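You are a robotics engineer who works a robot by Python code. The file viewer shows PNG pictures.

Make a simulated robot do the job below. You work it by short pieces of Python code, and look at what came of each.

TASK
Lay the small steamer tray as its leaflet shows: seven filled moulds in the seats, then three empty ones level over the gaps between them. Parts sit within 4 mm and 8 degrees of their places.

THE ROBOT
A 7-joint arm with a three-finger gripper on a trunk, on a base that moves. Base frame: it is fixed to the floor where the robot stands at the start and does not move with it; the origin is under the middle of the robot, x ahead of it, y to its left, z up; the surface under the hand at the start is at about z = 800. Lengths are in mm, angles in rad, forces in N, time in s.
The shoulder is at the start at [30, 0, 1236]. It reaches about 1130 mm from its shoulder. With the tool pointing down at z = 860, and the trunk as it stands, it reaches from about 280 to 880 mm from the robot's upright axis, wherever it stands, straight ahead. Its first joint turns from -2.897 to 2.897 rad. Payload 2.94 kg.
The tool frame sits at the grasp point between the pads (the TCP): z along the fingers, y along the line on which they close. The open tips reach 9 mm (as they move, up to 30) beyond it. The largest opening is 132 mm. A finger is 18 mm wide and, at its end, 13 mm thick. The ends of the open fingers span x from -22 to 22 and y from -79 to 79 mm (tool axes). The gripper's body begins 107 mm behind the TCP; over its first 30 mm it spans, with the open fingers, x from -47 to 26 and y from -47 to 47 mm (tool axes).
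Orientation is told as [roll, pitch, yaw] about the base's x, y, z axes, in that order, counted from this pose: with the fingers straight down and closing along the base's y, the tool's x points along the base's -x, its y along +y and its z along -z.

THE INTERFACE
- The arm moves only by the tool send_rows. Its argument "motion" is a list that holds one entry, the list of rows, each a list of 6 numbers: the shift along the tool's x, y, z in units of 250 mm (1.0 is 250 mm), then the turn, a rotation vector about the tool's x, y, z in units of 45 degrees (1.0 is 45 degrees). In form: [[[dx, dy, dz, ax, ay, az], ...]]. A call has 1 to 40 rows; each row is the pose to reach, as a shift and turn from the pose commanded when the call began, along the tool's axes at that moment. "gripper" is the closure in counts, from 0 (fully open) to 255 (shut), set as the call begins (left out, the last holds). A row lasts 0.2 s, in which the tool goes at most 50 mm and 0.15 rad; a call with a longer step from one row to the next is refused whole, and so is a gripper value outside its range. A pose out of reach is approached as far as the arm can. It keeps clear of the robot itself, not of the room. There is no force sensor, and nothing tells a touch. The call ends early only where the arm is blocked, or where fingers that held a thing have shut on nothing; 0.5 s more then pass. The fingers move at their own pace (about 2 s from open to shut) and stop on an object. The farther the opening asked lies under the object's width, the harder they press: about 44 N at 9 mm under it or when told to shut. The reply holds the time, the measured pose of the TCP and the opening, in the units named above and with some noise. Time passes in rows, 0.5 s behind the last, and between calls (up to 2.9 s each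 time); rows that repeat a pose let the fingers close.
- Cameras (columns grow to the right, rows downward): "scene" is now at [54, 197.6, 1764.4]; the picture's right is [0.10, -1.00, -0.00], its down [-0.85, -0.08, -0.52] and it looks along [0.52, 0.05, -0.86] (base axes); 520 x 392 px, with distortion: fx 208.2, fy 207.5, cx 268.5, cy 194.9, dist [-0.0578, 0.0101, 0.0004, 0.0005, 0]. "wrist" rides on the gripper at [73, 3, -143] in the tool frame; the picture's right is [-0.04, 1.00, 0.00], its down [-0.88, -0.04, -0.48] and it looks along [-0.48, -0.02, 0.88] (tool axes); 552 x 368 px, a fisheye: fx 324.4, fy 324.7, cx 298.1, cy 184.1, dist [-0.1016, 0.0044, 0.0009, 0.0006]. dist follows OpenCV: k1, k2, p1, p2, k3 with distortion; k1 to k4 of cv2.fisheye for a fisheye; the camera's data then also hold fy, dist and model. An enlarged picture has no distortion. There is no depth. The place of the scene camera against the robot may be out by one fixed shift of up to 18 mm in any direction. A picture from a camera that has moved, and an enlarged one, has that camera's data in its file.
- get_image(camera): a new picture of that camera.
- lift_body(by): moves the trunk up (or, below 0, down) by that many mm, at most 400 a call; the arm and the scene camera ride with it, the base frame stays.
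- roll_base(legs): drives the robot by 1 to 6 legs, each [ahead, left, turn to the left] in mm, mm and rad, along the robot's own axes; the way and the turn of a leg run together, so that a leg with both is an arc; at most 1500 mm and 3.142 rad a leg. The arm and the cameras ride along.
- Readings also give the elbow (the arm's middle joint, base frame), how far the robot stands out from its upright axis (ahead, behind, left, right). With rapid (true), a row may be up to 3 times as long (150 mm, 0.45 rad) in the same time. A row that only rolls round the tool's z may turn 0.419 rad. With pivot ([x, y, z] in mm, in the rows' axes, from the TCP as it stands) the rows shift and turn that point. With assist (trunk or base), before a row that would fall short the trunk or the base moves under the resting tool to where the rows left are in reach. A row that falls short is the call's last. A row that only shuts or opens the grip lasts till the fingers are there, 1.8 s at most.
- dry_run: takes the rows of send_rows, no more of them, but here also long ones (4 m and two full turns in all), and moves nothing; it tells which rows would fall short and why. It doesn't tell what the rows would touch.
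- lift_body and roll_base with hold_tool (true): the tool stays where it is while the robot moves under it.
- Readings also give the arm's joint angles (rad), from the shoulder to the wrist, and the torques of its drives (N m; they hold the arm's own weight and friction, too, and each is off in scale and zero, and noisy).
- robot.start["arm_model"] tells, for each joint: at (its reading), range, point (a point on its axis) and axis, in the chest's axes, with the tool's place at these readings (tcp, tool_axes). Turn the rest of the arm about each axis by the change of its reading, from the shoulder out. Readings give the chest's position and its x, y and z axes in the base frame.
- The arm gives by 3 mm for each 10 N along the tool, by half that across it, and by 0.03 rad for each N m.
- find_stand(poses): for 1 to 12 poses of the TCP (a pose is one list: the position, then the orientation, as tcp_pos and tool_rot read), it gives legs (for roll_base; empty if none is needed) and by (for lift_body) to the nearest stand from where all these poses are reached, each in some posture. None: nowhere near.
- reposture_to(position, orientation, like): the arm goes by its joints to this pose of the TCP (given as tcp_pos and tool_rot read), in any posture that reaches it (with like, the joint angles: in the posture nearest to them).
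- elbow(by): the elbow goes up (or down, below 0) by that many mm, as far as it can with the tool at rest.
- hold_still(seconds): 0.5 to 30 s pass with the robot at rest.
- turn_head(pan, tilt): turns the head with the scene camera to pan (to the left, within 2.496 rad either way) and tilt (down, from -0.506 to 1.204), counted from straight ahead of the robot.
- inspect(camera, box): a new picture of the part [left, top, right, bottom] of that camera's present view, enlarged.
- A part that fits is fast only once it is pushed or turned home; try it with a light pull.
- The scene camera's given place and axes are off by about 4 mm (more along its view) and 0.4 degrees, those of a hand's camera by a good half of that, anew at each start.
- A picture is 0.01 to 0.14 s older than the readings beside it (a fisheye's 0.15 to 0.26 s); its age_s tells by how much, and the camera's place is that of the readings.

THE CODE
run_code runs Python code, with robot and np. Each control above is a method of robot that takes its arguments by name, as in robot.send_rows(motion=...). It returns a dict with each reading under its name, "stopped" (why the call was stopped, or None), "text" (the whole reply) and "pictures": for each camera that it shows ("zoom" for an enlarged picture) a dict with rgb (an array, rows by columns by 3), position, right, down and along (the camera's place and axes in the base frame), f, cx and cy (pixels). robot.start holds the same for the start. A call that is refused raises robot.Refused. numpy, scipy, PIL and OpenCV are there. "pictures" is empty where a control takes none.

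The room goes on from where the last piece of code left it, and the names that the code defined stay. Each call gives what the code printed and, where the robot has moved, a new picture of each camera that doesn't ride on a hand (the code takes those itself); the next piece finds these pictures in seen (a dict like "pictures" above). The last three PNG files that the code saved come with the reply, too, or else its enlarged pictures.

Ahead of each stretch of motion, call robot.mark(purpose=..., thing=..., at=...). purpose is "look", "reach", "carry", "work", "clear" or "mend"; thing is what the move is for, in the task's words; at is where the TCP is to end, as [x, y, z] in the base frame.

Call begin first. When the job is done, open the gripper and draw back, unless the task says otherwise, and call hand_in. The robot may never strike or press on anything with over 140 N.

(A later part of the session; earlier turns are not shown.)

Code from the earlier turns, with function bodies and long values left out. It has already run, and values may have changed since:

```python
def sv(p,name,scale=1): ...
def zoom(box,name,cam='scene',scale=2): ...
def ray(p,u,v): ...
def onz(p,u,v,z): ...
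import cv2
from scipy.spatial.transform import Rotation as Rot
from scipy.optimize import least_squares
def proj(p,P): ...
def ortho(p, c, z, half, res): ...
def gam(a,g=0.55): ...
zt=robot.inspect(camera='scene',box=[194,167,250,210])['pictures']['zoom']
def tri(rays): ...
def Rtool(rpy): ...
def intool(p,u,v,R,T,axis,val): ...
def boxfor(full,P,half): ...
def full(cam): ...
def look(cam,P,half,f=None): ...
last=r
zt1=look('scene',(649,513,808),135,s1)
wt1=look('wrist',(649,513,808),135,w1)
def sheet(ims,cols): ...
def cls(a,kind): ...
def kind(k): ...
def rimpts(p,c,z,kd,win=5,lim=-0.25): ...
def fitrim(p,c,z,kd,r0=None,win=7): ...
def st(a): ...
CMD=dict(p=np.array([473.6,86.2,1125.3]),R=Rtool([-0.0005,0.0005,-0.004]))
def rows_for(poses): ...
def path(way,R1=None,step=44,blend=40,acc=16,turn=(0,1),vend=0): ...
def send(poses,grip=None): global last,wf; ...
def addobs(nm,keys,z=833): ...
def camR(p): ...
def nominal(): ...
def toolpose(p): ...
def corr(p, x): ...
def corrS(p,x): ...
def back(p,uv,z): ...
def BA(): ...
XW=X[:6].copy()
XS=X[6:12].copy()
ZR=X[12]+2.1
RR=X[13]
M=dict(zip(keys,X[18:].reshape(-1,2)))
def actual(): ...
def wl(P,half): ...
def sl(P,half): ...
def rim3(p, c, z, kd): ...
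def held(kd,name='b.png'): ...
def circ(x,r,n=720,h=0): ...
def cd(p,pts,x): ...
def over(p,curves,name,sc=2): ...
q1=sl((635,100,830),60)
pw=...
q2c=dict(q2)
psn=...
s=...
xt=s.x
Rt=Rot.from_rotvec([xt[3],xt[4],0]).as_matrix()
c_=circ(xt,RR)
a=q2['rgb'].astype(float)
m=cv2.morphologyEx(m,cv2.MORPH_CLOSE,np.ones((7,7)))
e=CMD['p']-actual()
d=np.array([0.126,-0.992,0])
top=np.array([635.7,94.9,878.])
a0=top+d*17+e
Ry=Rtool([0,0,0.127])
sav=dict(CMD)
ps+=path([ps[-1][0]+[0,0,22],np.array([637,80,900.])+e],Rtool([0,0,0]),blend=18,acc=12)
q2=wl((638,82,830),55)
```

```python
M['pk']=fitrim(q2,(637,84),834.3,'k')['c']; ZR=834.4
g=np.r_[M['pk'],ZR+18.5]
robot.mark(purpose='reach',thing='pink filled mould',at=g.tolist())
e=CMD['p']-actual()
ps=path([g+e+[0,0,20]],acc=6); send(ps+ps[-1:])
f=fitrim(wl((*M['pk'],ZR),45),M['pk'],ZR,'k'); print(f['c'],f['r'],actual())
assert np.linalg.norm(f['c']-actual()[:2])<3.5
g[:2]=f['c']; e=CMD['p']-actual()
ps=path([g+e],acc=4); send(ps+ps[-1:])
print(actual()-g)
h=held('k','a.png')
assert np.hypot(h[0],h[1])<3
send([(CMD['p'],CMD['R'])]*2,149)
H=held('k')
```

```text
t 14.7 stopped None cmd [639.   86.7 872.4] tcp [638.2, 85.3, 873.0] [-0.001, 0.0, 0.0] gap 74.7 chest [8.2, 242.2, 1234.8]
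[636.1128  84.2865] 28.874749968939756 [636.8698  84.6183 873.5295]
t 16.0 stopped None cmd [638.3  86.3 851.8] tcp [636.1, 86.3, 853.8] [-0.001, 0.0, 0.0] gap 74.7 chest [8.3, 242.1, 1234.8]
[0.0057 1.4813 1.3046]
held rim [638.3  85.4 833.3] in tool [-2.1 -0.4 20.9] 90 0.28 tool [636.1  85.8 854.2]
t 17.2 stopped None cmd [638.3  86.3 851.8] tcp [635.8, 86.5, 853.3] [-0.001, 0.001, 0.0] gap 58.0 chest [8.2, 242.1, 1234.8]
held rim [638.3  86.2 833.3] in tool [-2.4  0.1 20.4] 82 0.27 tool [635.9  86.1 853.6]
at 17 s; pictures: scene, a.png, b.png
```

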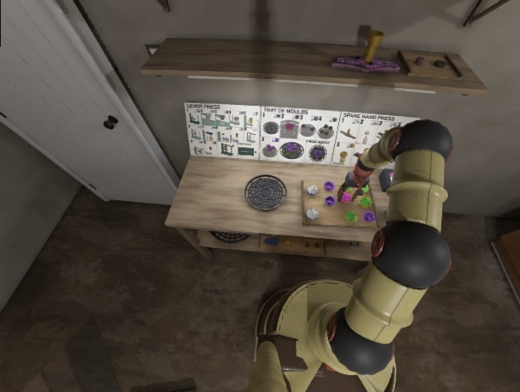

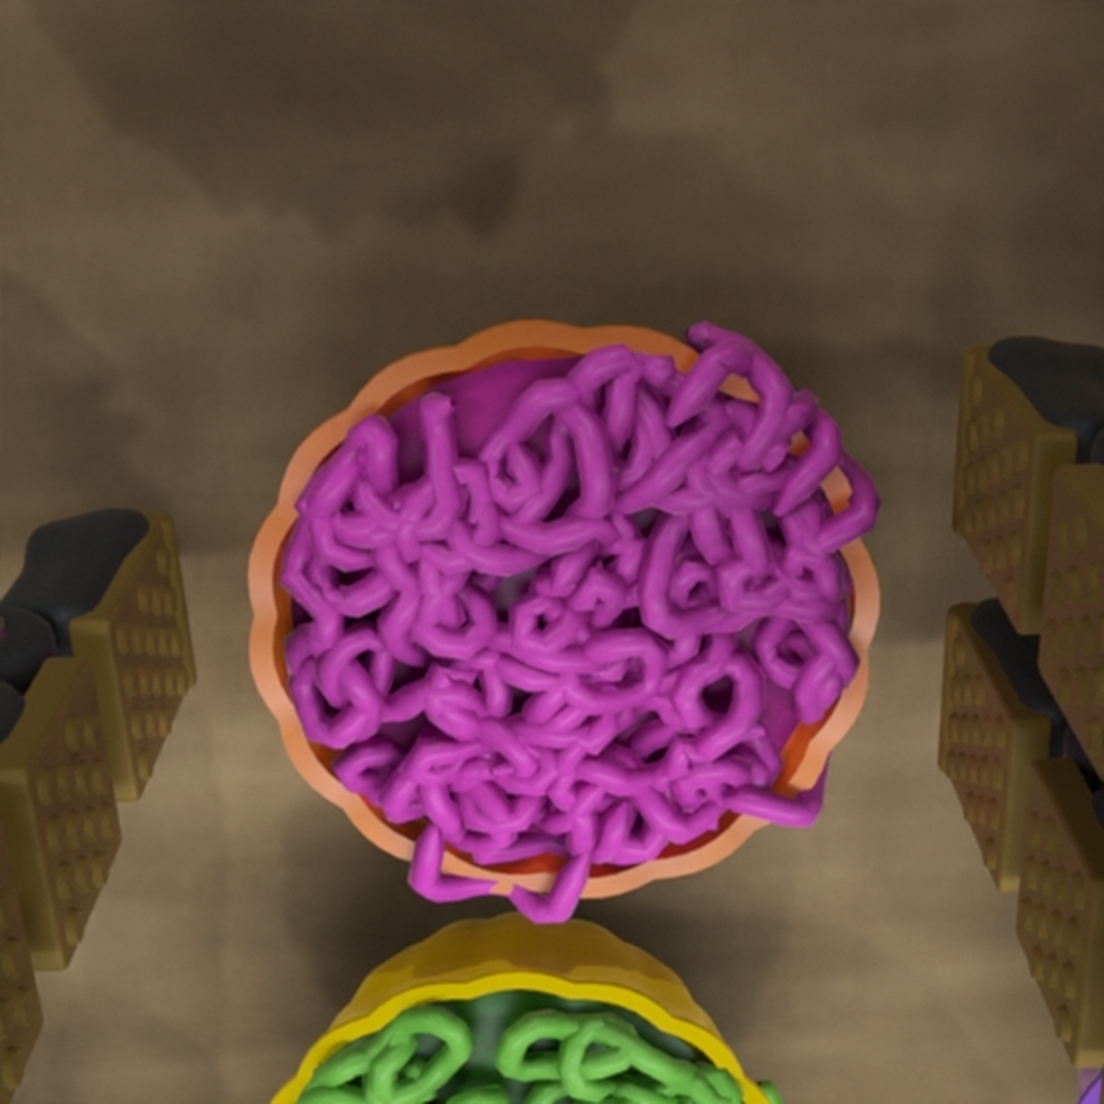

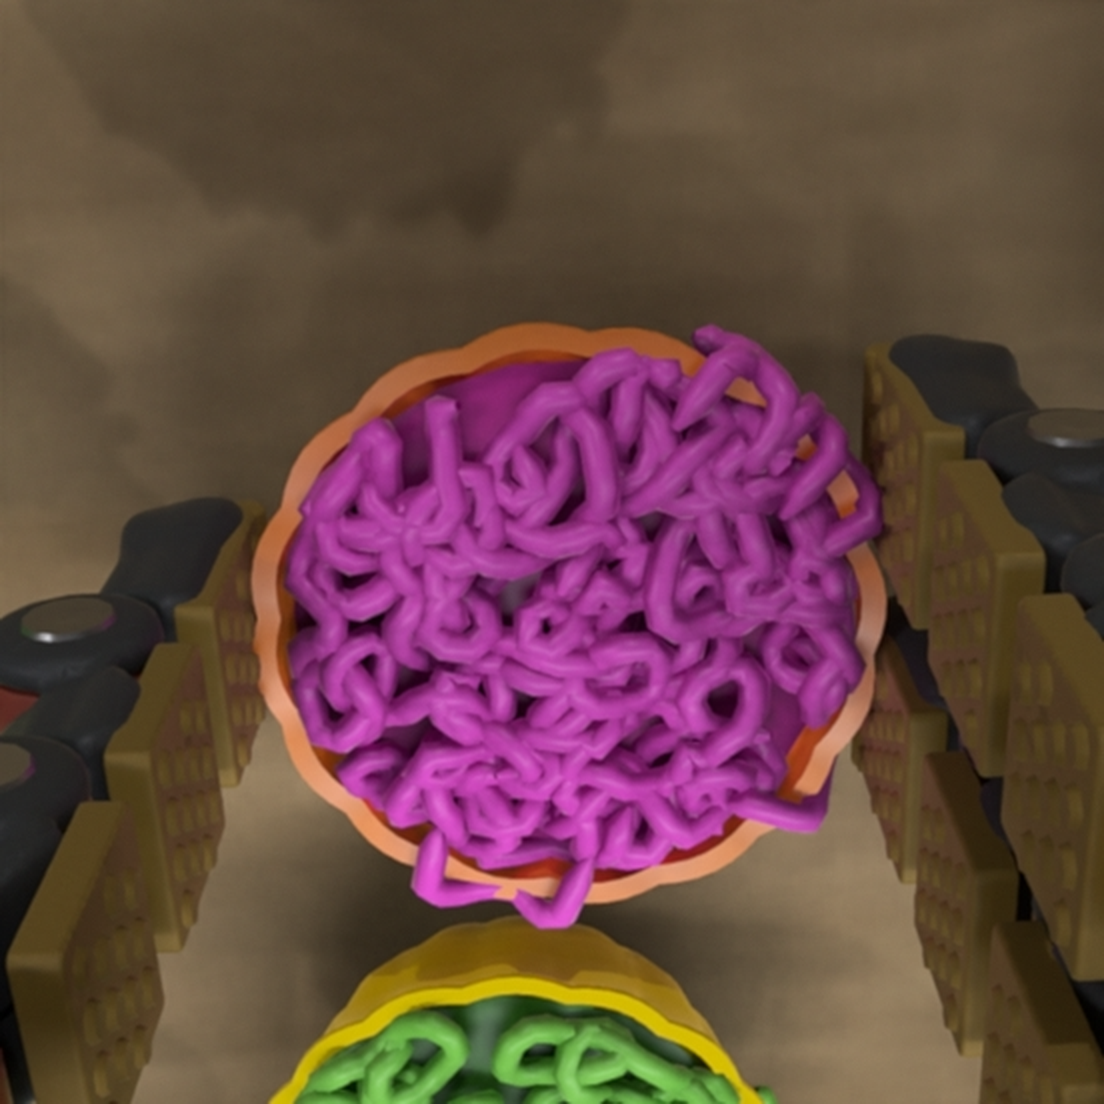

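```python
from scipy.ndimage import gaussian_filter1d
def seats(t): # t: cx,cy,z,yaw,pitch,rin,rout
    a=t[3]+np.radians(60*np.arange(6)); return np.vstack([t[:2],t[:2]+t[4]*np.stack([np.cos(a),np.sin(a)],-1)])
def traypts(p,t,win,which=range(7)):
    out=[];a=np.radians(np.arange(0,360,4.));n=np.stack([np.cos(a),np.sin(a)],-1)
    for i in which:
        c=seats(t)[i]
        for j,sg in ((5,1),(6,-1)):
            rr=t[j]+np.arange(-win-1,win+1,0.1)
            P=np.concatenate([c+n[:,None]*rr[None,:,None],np.full((len(a),len(rr),1),t[2])],-1)
            uv=proj(p,P).astype(np.float32);im=cv2.remap(p['rgb'].astype(np.float32),uv[...,0],uv[...,1],cv2.INTER_CUBIC)
            gr=sg*gaussian_filter1d(im.mean(-1),3,axis=1,order=1)*10
            for k in range(len(a)):
                v=(c+n[k]*t[j]-p['position'][:2])/(p['position'][2]-t[2])
                if sg*(v@n[k])<0.2: continue
                e=10+gr[k,10:-10].argmax()
                if e in (10,len(rr)-11) or gr[k,e]<4: continue
                w=im[k,e-7:e+10]
                if (w[:,0]-w[:,2]).max()>8 or (w.max(1)-w.min(1)).max()>24 or w.max()>125 or w.min()<4: continue
                out.append((i,j,*uv[k,e]))
    return np.array(out)
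def fittray(ps,t,free,wins=(3,1.5,1),which=range(7)):
    t=np.array(t,float)
    for w in wins:
        E=[traypts(p,t,w,which) for p in ps]
        def f(x):
            u=t.copy();u[free]=x;S=seats(u)
            return np.concatenate([np.hypot(*(back(p,e[:,2:],u[2])[:,:2]-S[e[:,0].astype(int)]).T)-u[e[:,1].astype(int)] for p,e in zip(ps,E) if len(e)])
        s=least_squares(f,t[free],loss='cauchy',f_scale=0.4,x_scale='jac');t[free]=s.x
    print('tray',t.round(3),'n',len(s.fun),'mad',np.median(np.abs(s.fun)).round(2));return t
def rings(t): return [circ(np.r_[c,t[2],0,0],r_,90) for c in seats(t) for r_ in t[5:7]]
ta,tb,tc=corrS(zt,XS),corrS(zt1,XS),corr(wt1,XW)
c0=onz(tb,*proj(zt1,[649+1.5,513,808]),805.5);print(c0)
TR=fittray([ta,tb],[c0[0],c0[1],805.5,np.radians(25),68.5,23,27],[0,1,2,3,4,5,6])
TR=fittray([ta,tb,tc],TR,[0,1,2,3,4,5,6])
td=sl((650,508,805),130); fittray([td],TR,[0,1,3])
over(tb,rings(TR),'a.png');over(tc,rings(TR),'b.png')
```

```text
[649.2445 505.4176 805.5   ]
tray [649.119 505.492 807.183   0.435  68.052  22.272  26.641] n 928 mad 0.2
tray [650.789 506.005 803.998   0.435  68.16   22.585  26.432] n 1279 mad 0.2
tray [650.515 505.707 803.998   0.435  68.16   22.585  26.432] n 431 mad 0.1
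at 17 s; pictures: a.png, b.png
```

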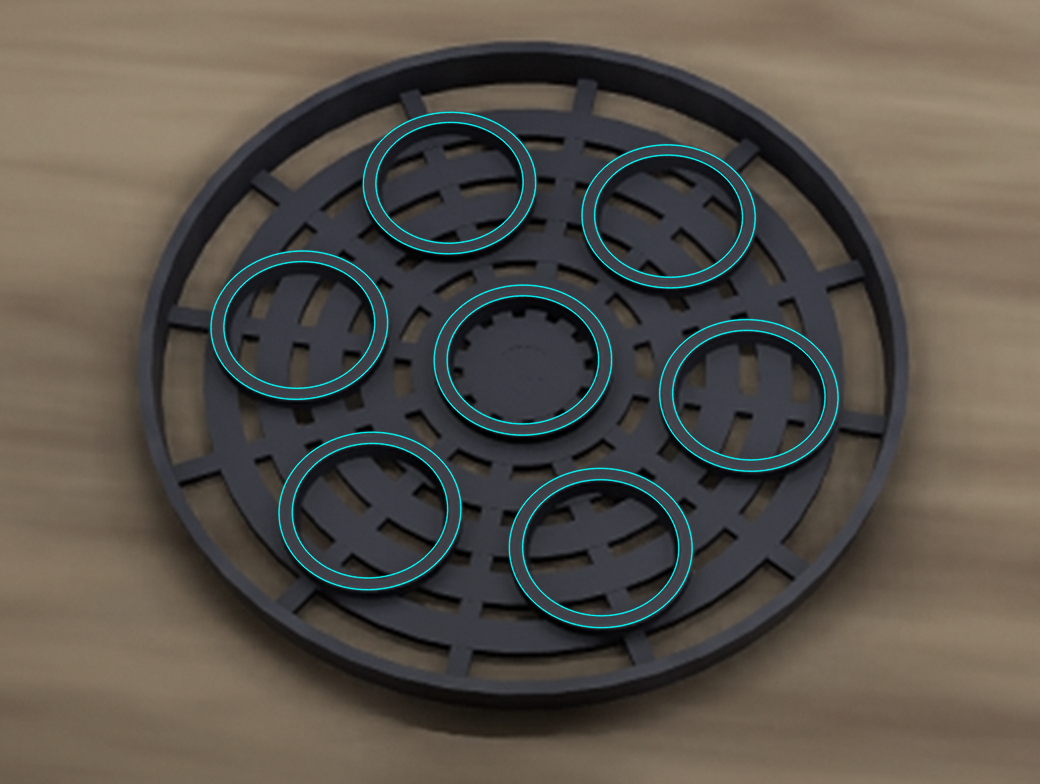

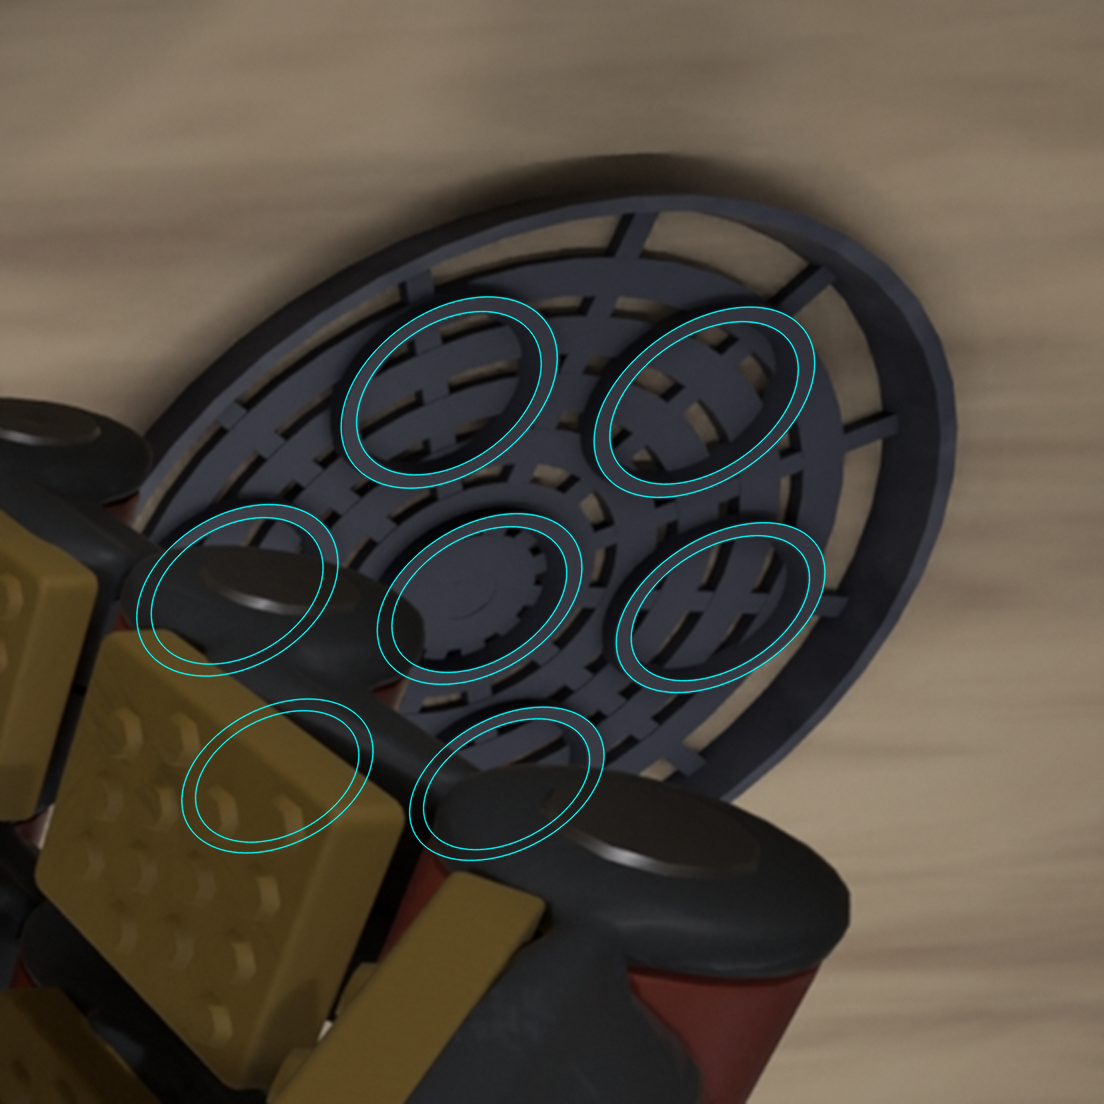

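```python
E0=np.array([1.9,1.6,-1.1])
R1=Rtool([0,0,0]); tg=np.r_[TR[:2],852]-R1@H
robot.mark(purpose='carry',thing='pink filled mould',at=(tg-[0,0,24]).tolist())
p0=CMD['p']; t_=tg+E0
ps=path([(p0[0],p0[1],935),(t_[0],t_[1],930),t_],R1,blend=[42,45],acc=13); send(ps+ps[-1:])
H=held('k','c.png')
sv(wf,'a.png',2)
te=wl((*TR[:2],804),110)
t1=fittray([te],TR,[0,1,2,3]); over(te,rings(t1),'b.png')
tf=sl((650,508,805),130); fittray([tf],TR,[0,1,3])
t2=fittray([ta,tb,tc,te],t1,[0,1,2,3,4,5,6])
```

```text
t 21.4 stopped None cmd [650.3 507.5 871.3] tcp [647.8, 505.0, 872.7] [-0.003, 0.001, 0.0] gap 58.0 chest [8.4, 246.9, 1235.2]
held rim [649.3 505.7 852.7] in tool [-2.3  0.1 20.3] 81 0.28 tool [647.  505.6 873. ]
tray [648.856 503.917 804.634   0.435  68.16   22.585  26.432] n 223 mad 0.09
tray [650.554 505.663 803.998   0.435  68.16   22.585  26.432] n 301 mad 0.1
tray [650.767 505.986 804.035   0.435  68.155  22.579  26.441] n 1337 mad 0.22
at 21 s; pictures: scene, c.png, a.png, b.png
```

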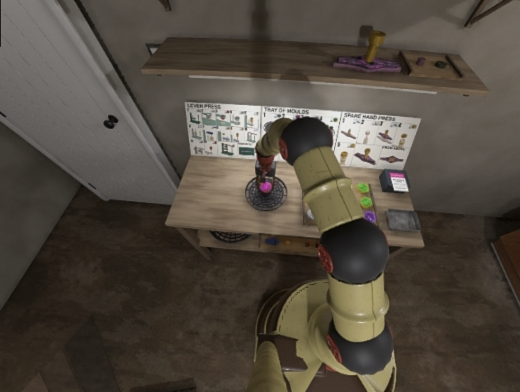

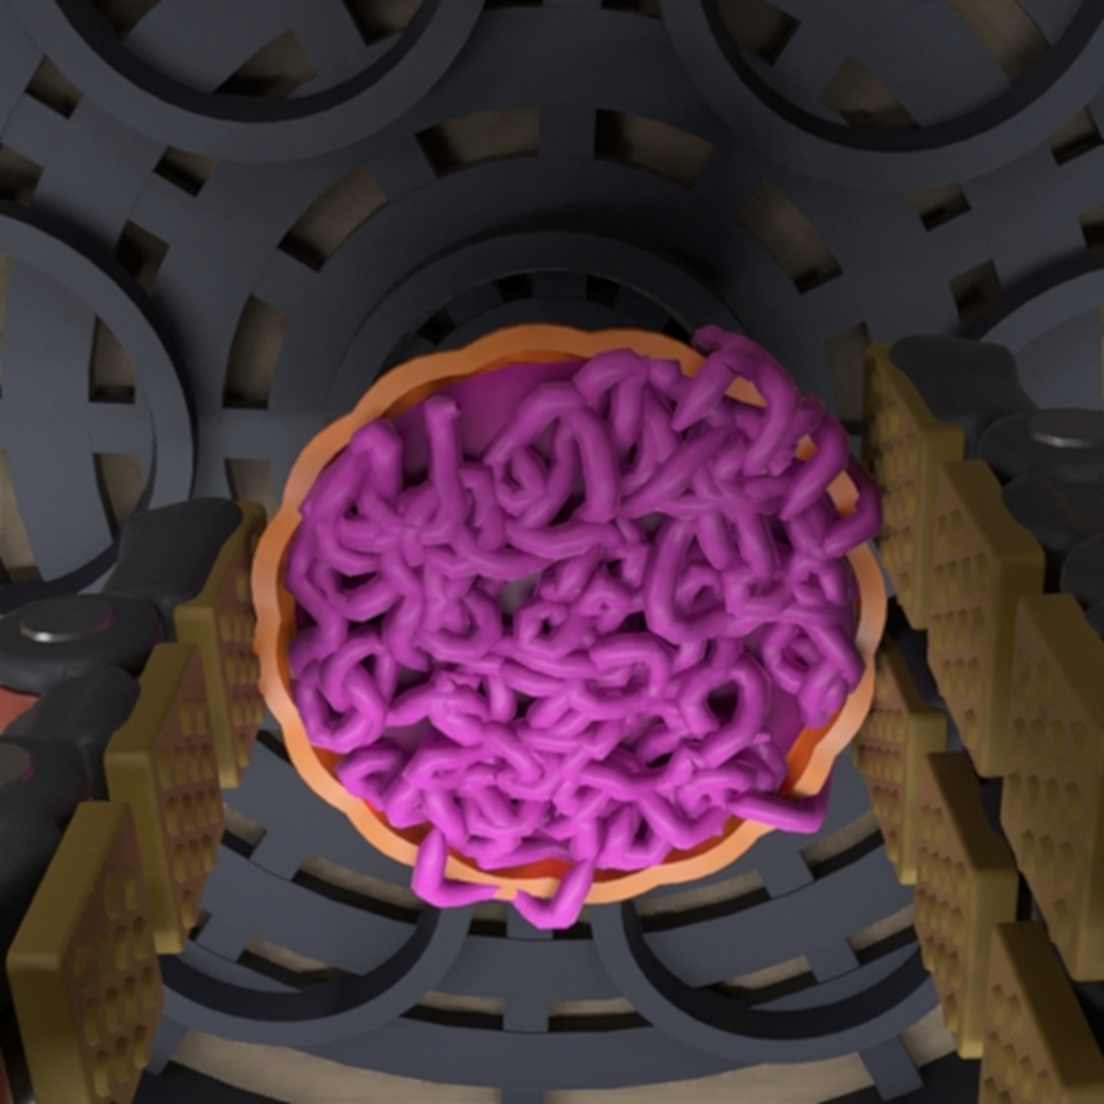

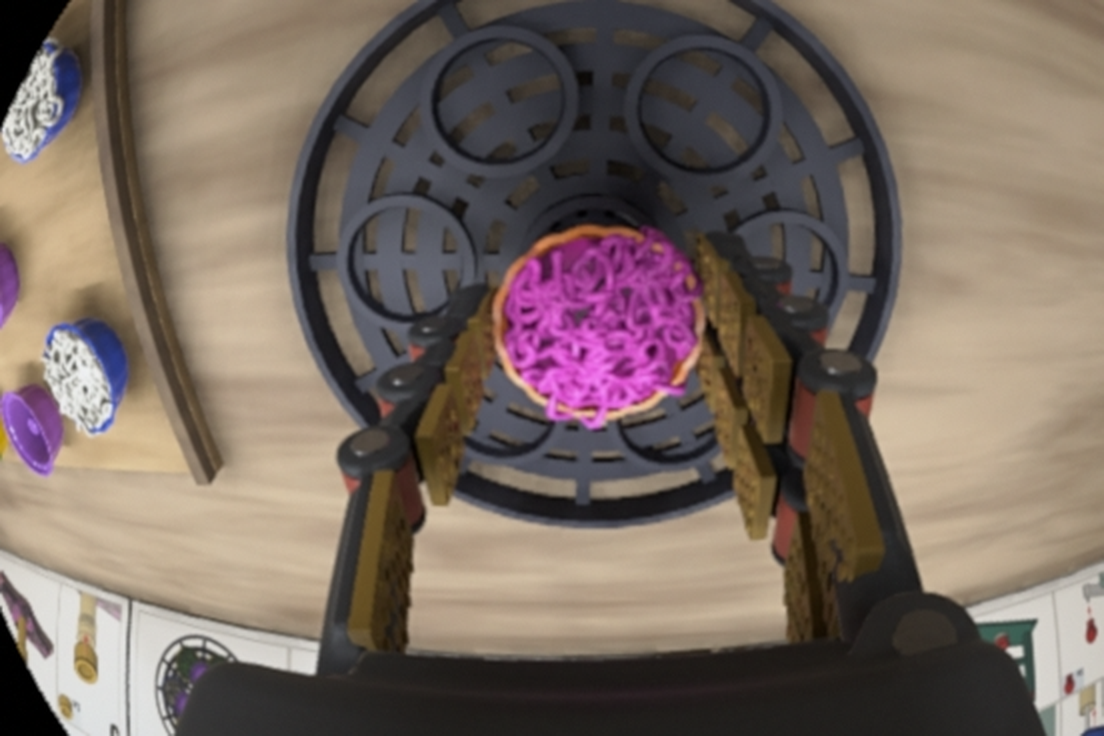

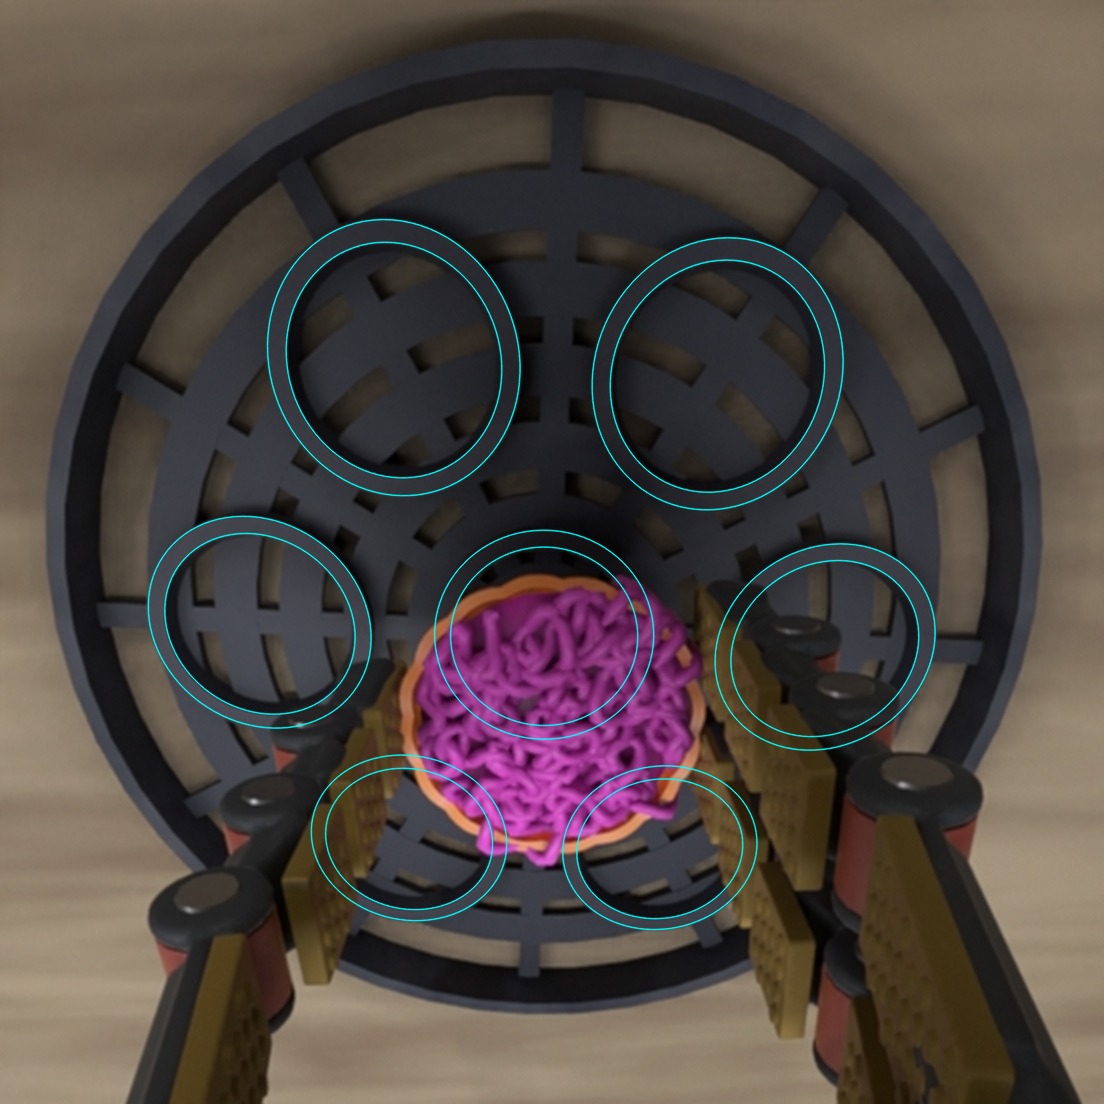

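```python
def heldpos(): T,R=toolpose(wf); return T+R@H
dl=np.r_[t1[:2],t1[2]+23.6]-heldpos(); print(dl)
p0=CMD['p']
ps=path([p0+[dl[0],dl[1],-10],p0+dl],blend=5,acc=4); send(ps+ps[-1:])
H=held('k','c.png')
te=wl((*TR[:2],804),110)
t1=fittray([te],t1,[0,1,2,3]); print('rel',heldpos()-t1[:3])
tf=sl((650,508,815),60); sv(tf,'a.png',2)
```

```text
[ -0.4409  -1.7919 -24.4309]
t 22.7 stopped None cmd [649.8 505.7 846.8] tcp [648.2, 504.6, 849.0] [-0.003, 0.001, 0.0] gap 58.0 chest [8.4, 246.9, 1235.2]
held rim [650.3 502.9 828.8] in tool [-2.5  0.1 20.6] 78 0.29 tool [647.8 502.8 849.4]
tray [649.24  503.935 805.199   0.434  68.16   22.585  26.432] n 234 mad 0.1
rel [ 1.0915 -1.0826 23.5554]
at 23 s; pictures: scene, c.png, a.png
```

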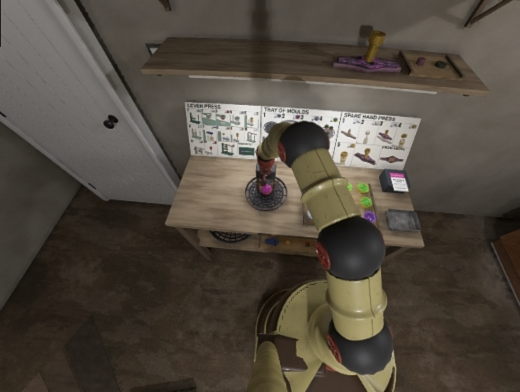

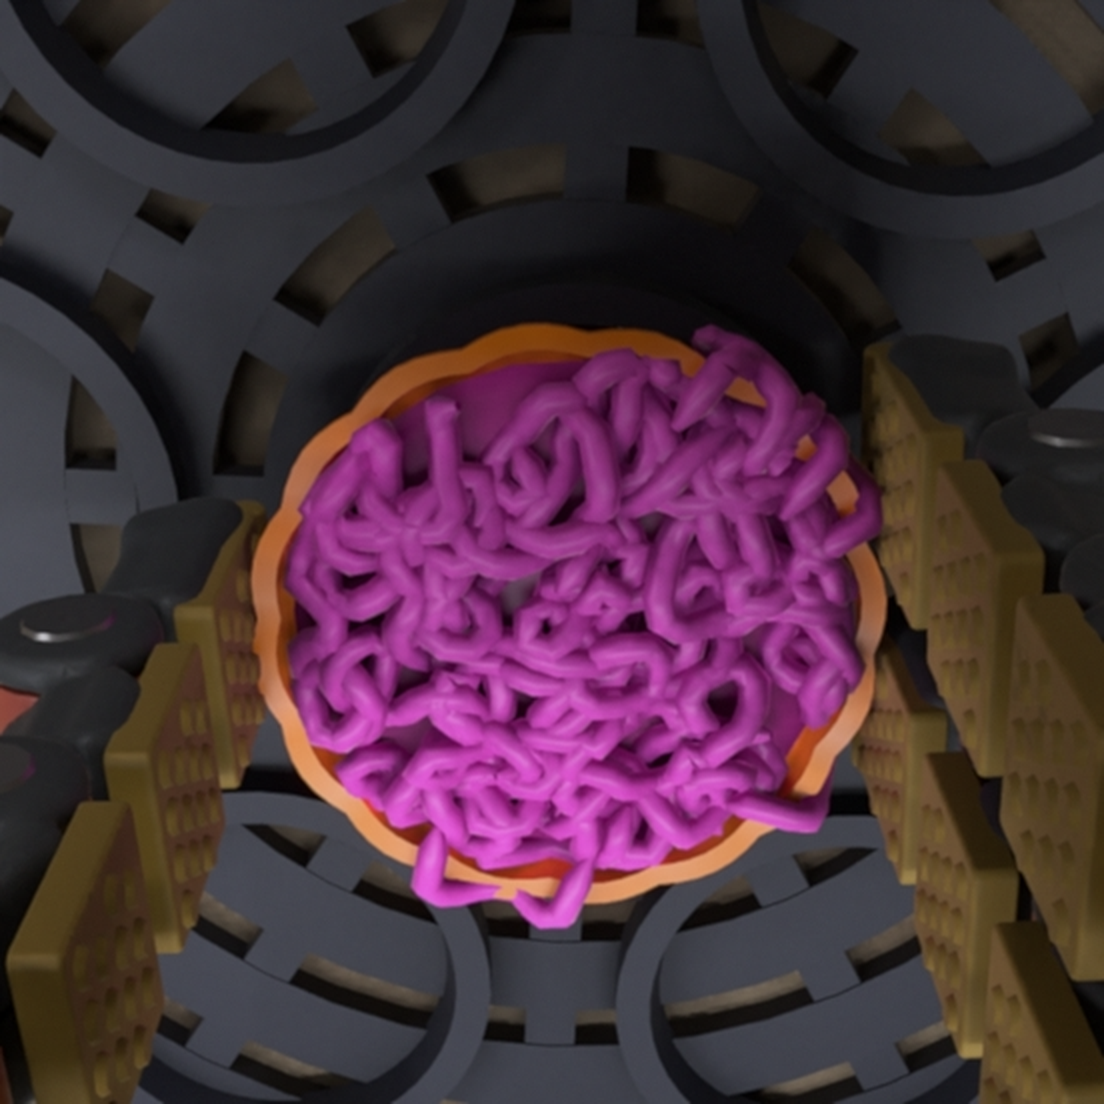

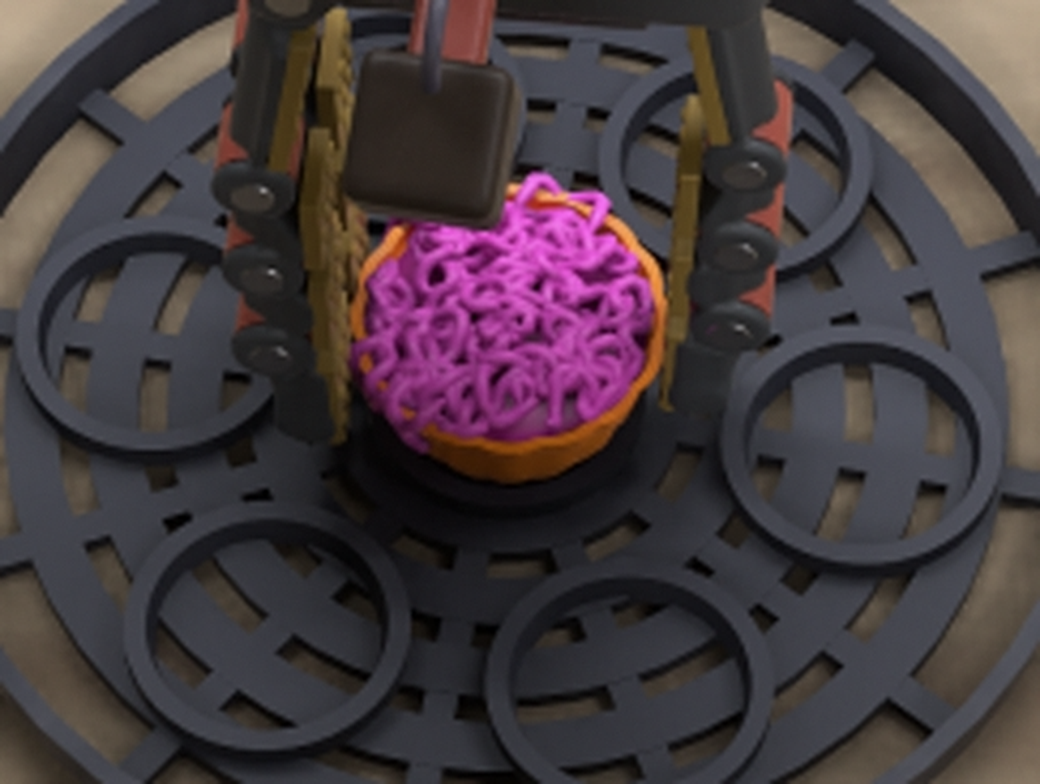

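```python
robot.mark(purpose='clear',thing='pink filled mould',at=actual().tolist())
send([(CMD['p'],CMD['R'])]*2,126)
h=held('k','c.png')
te=wl((*TR[:2],804),110)
t1=fittray([te],t1,[0,1,2,3]); T,R=toolpose(wf); print('rel',T+R@h-t1[:3])
hf2=corr(zoom([195,130,265,190],'a.png','wrist'),XW)
tf=sl((650,508,815),60); sv(tf,'b.png',2)
```

```text
t 23.9 stopped None cmd [649.8 505.7 846.8] tcp [648.2, 504.3, 848.1] [-0.003, 0.001, 0.0] gap 66.9 chest [8.2, 246.8, 1235.2]
held rim [650.1 503.6 829.4] in tool [-2.3  0.1 19.1] 86 0.29 tool [647.8 503.7 848.5]
tray [648.883 504.432 806.141   0.434  68.16   22.585  26.432] n 241 mad 0.1
rel [ 1.2236 -0.7853 23.2734]
at 24 s; pictures: scene, c.png, a.png, b.png
```

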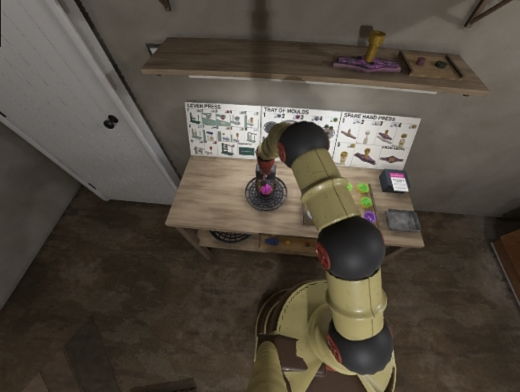

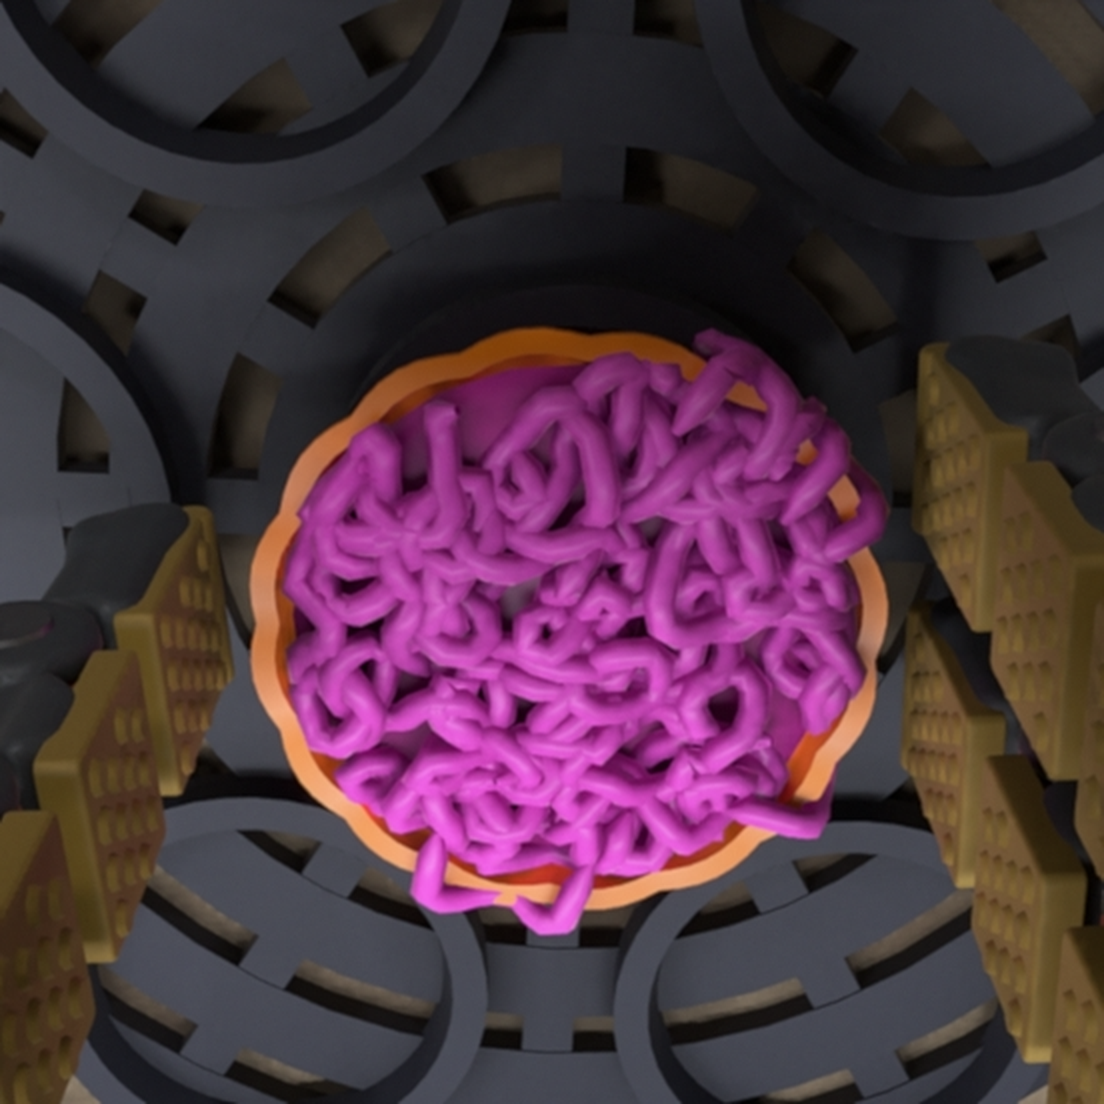

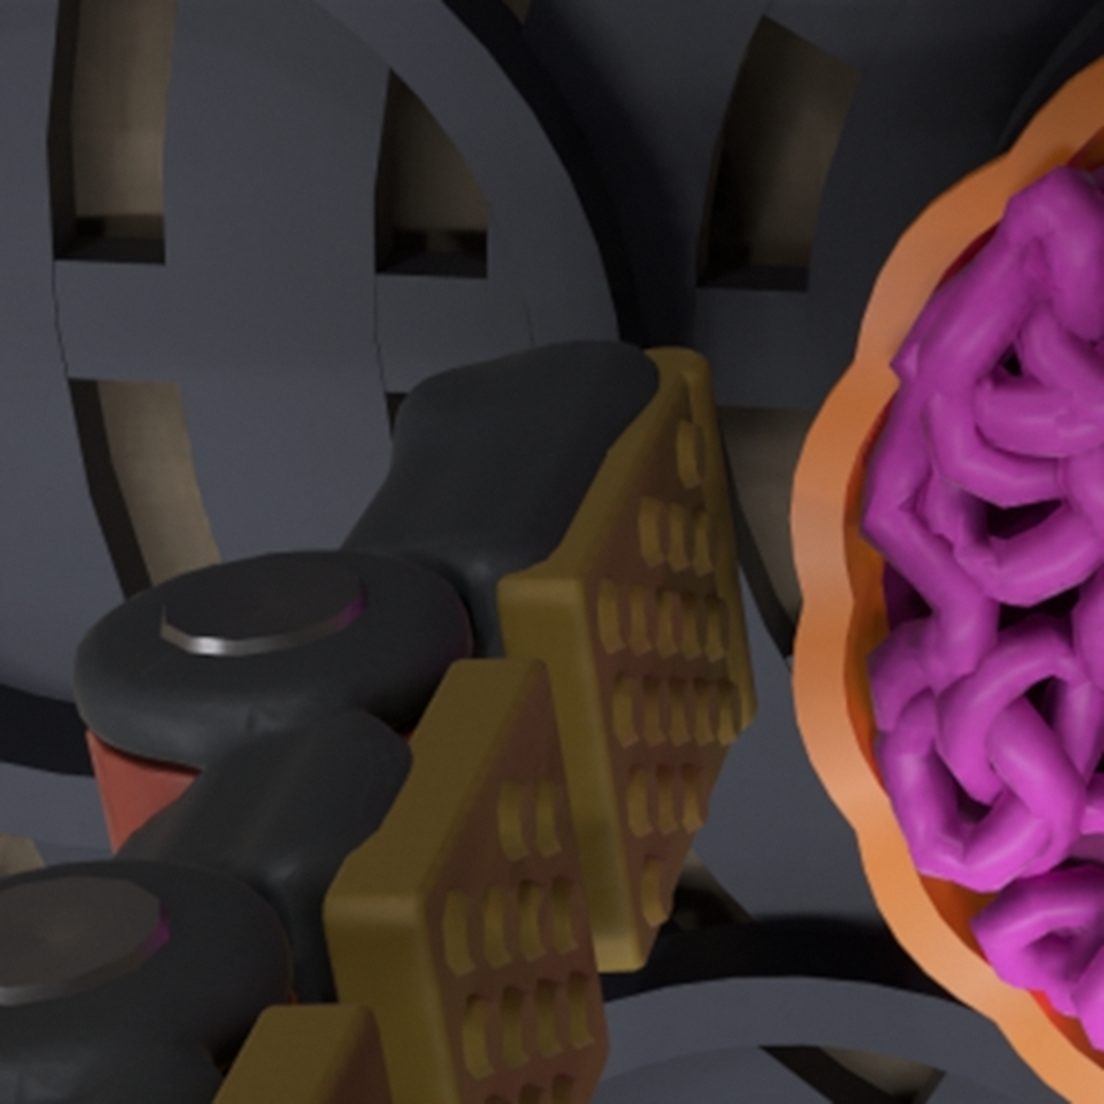

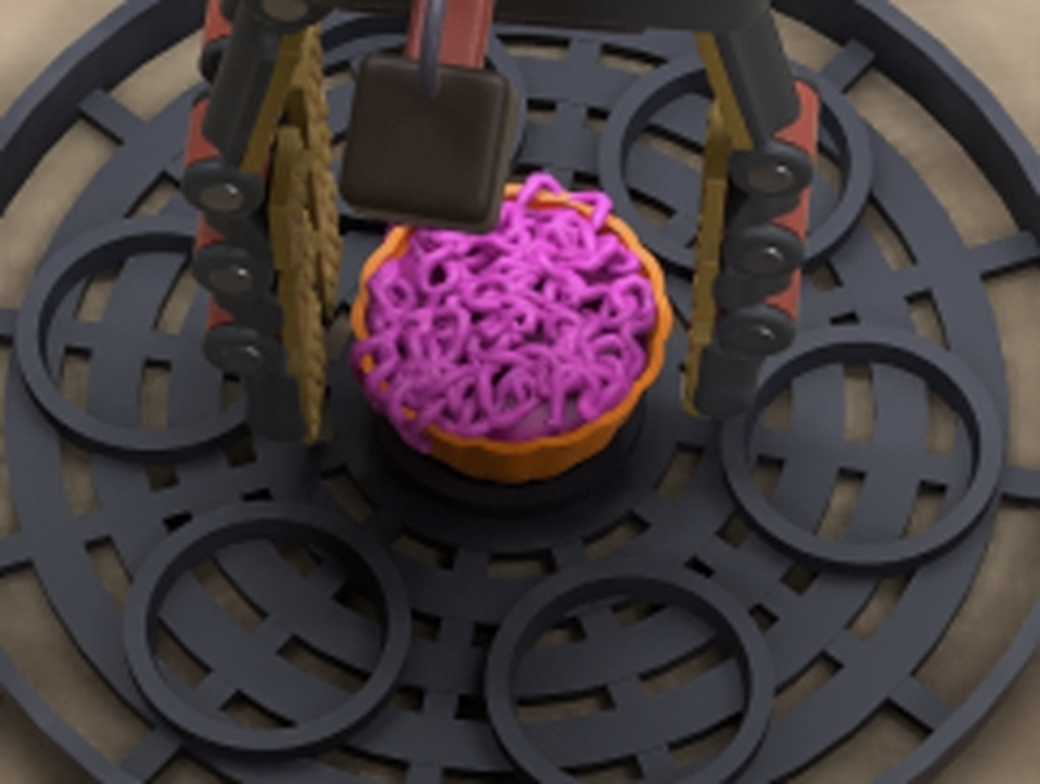

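```python
ZR=833.6
def clear(c,psi,gap,others,th=13):
    y=np.array([-np.sin(psi),np.cos(psi)]);x=np.array([np.cos(psi),np.sin(psi)]);out=[]
    for o in others:
        d=np.array(o)-c;a,b=abs(d@x),d@y
        out.append(min(np.hypot(max(a-w,0),max(gap/2-s*b,s*b-gap/2-th,0))-30 for s,w in ((1,22),(-1,9))))
    return round(min(out),1)
S=seats(TR) # 0 centre,1 25deg,2 85,3 145,4 205,5 265,6 325
pw_=np.radians(62)
print(S.round(1),clear(S[2],pw_,76,[S[0]]),clear(S[5],pw_,76,[S[0]]))
left=[k for k in M if k!='pk']
print([clear(M[k],pw_,76,[M[j] for j in left if j!=k]) for k in ('w1','w2')])
NAME=dict(w='white filled mould',g='green filled mould',p='empty mould')
E0=np.array([2.0,1.8,-1.3])
def reach(k,psi,grip=108,zt=900):
    g=np.r_[M[k],ZR+19.5]; robot.mark(purpose='reach',thing=NAME[k[0]],at=g.tolist())
    p0=CMD['p'];t_=g+E0+[0,0,22]; z0=max(zt,p0[2]+40)
    ps=path([(p0[0],p0[1],z0+5),(t_[0],t_[1],zt+5),t_],Rtool([0,0,psi]),blend=[25,28],acc=13,turn=(0.1,0.92)); send(ps+ps[-1:],grip)
    return seek(k)
def seek(k):
    p=wl((*M[k],ZR),55); sv(p,'a.png',2)
    f=fitrim(p,M[k],ZR,kind(k)); d=f['c']-actual()[:2]
    print('mould',f['c'].round(1),'r',round(f['r'],2),'n',f['n'],'vs map',(f['c']-M[k]).round(1),'vs tool',d.round(1))
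    assert f['n']>35 and abs(f['r']-RR)<0.5 and np.linalg.norm(d)<5
    return d
def grasp(k,d,hz=19.5):
    global H
    p0=CMD['p'];dz=ZR+hz+E0[2]-p0[2]
    ps=path([p0+[d[0],d[1],-9],p0+[d[0],d[1],dz]],blend=5,acc=5); send(ps)
    h=held(kind(k),'b.png'); assert np.hypot(h[0],h[1])<4
    send([(CMD['p'],CMD['R'])],149); H=held(kind(k),'b.png')
    assert 56<last['finger_gap']<61
d=reach('w1',pw_)
```

```text
[[650.8 506. ]
 [712.6 534.7]
 [656.8 573.9]
 [595.  545.2]
 [589.  477.3]
 [644.7 438.1]
 [706.6 466.8]] 25.0 12.4
[np.float64(30.2), np.float64(42.7)]
t 27.6 stopped None cmd [670.2 261.  873.8] tcp [667.7, 259.2, 875.8] [0.002, 0.0, 1.081] gap 76.0 chest [8.5, 243.6, 1234.4]
mould [667.8 257.8] r 28.78 n 89 vs map [-0.4 -1.3] vs tool [-1.2 -1.4]
Traceback (most recent call last):
  File "code26", line 33, in <module>
    d=reach('w1',pw_)
  File "code26", line 19, in reach
    return seek(k)
  File "code26", line 24, in seek
    assert f['n']>35 and abs(f['r']-RR)<0.5 and np.linalg.norm(d)<5
           ^^^^^^^^^^^^^^^^^^^^^^^^^^^^^^^^^^^^^^^^^^^^^^^^^^^^^^^^
AssertionError
at 28 s; pictures: scene, a.png
```

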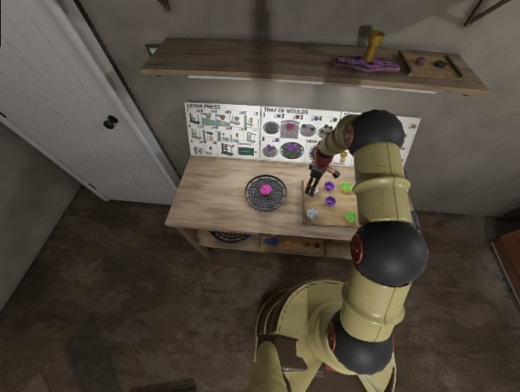

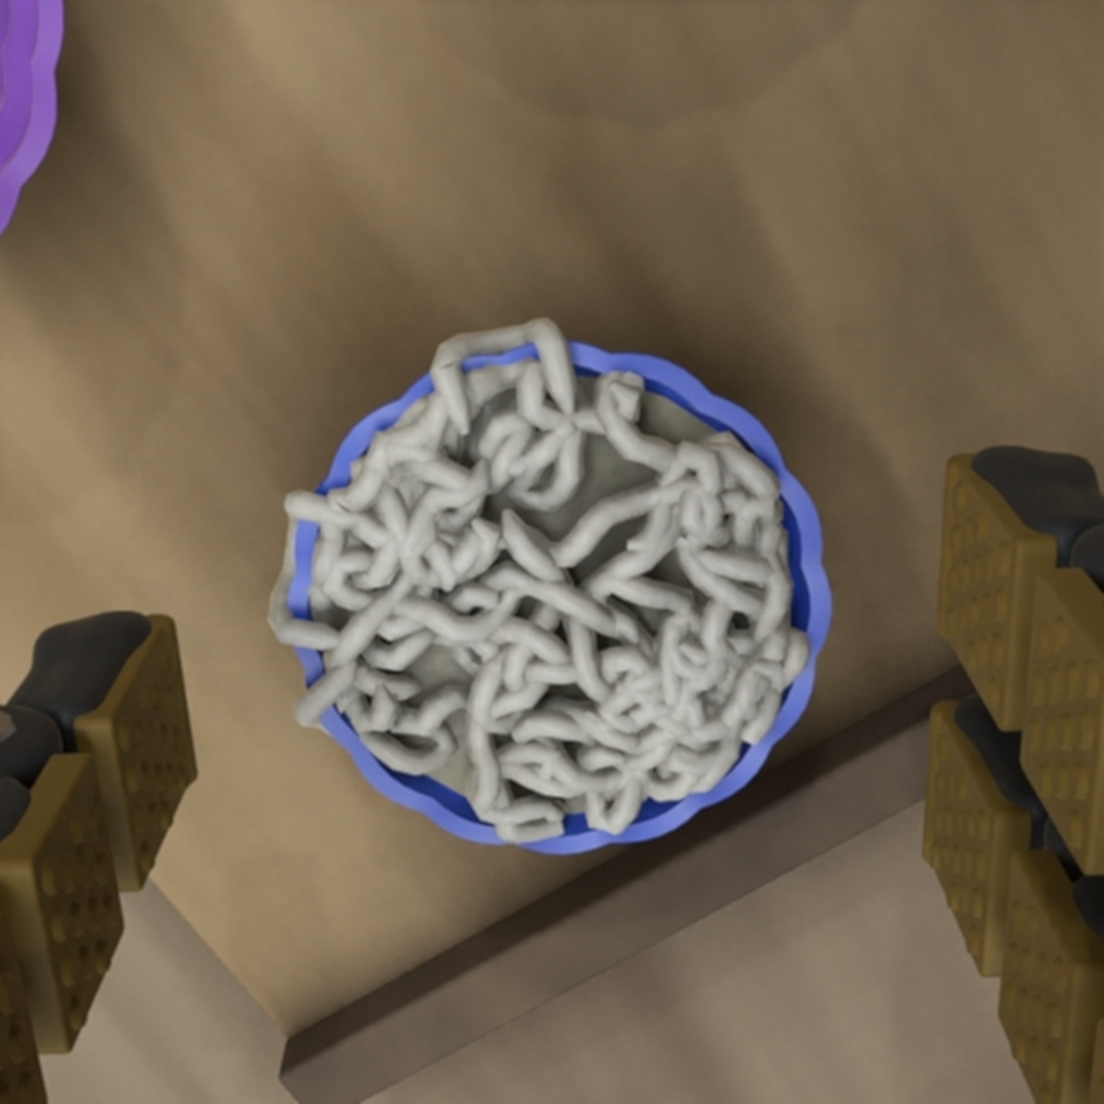

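```python
def seek(k):
    p=wl((*M[k],ZR),55); sv(p,'a.png',2)
    P,n,sd=rim3(p,M[k],ZR,kind(k)); d=P[:2]-actual()[:2]
    print('mould',P.round(1),'n',n,sd,'vs map',(P[:2]-M[k]).round(1),'vs tool',d.round(1),'age',p['age_s'])
    assert n>35 and -9<P[2]-ZR<3 and np.linalg.norm(d)<5
    return d
def grasp(k,d,hz=19.5):
    global H,ZPICK
    p0=CMD['p'];dz=ZR+hz+E0[2]-p0[2]
    ps=path([p0+[d[0],d[1],-9],p0+[d[0],d[1],dz]],blend=5,acc=5); send(ps)
    h=held(kind(k),'b.png'); assert np.hypot(h[0],h[1])<4
    send([(CMD['p'],CMD['R'])],149); H=held(kind(k),'b.png'); ZPICK=CMD['p'][2]
    assert 56<last['finger_gap']<61
d=seek('w1'); grasp('w1',d)
tf=sl((650,508,805),130); t_s=fittray([tf],TR,[0,1,3]); f=fitrim(tf,S[0],827.5,'k'); print(f['c']-t_s[:2],f['r'],f['n']); sv(tf,'c.png',2)
```

```text
mould [668.7 259.2 829.5] n 76 0.27 vs map [0.4 0. ] vs tool [-0.3 -0. ] age 0.248
t 28.9 stopped None cmd [669.9 260.9 851.8] tcp [668.0, 260.1, 853.1] [0.0, -0.001, 1.079] gap 76.0 chest [8.6, 243.6, 1234.4]
held rim [667.8 259.8 832.3] in tool [-0.3 -0.2 21.7] 71 0.29 tool [667.5 259.6 854. ]
t 29.9 stopped None cmd [669.9 260.9 851.8] tcp [668.1, 259.9, 853.5] [0.0, 0.0, 1.081] gap 56.9 chest [8.5, 243.6, 1234.4]
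held rim [667.6 258.9 834.5] in tool [ 0.5 -0.2 19.9] 84 0.28 tool [667.7 259.4 854.3]
tray [650.51  505.753 803.998   0.435  68.16   22.585  26.432] n 372 mad 0.1
[ 1.0047 -0.9723] 29.254176725697743 73
at 30 s; pictures: scene, a.png, b.png, c.png
```

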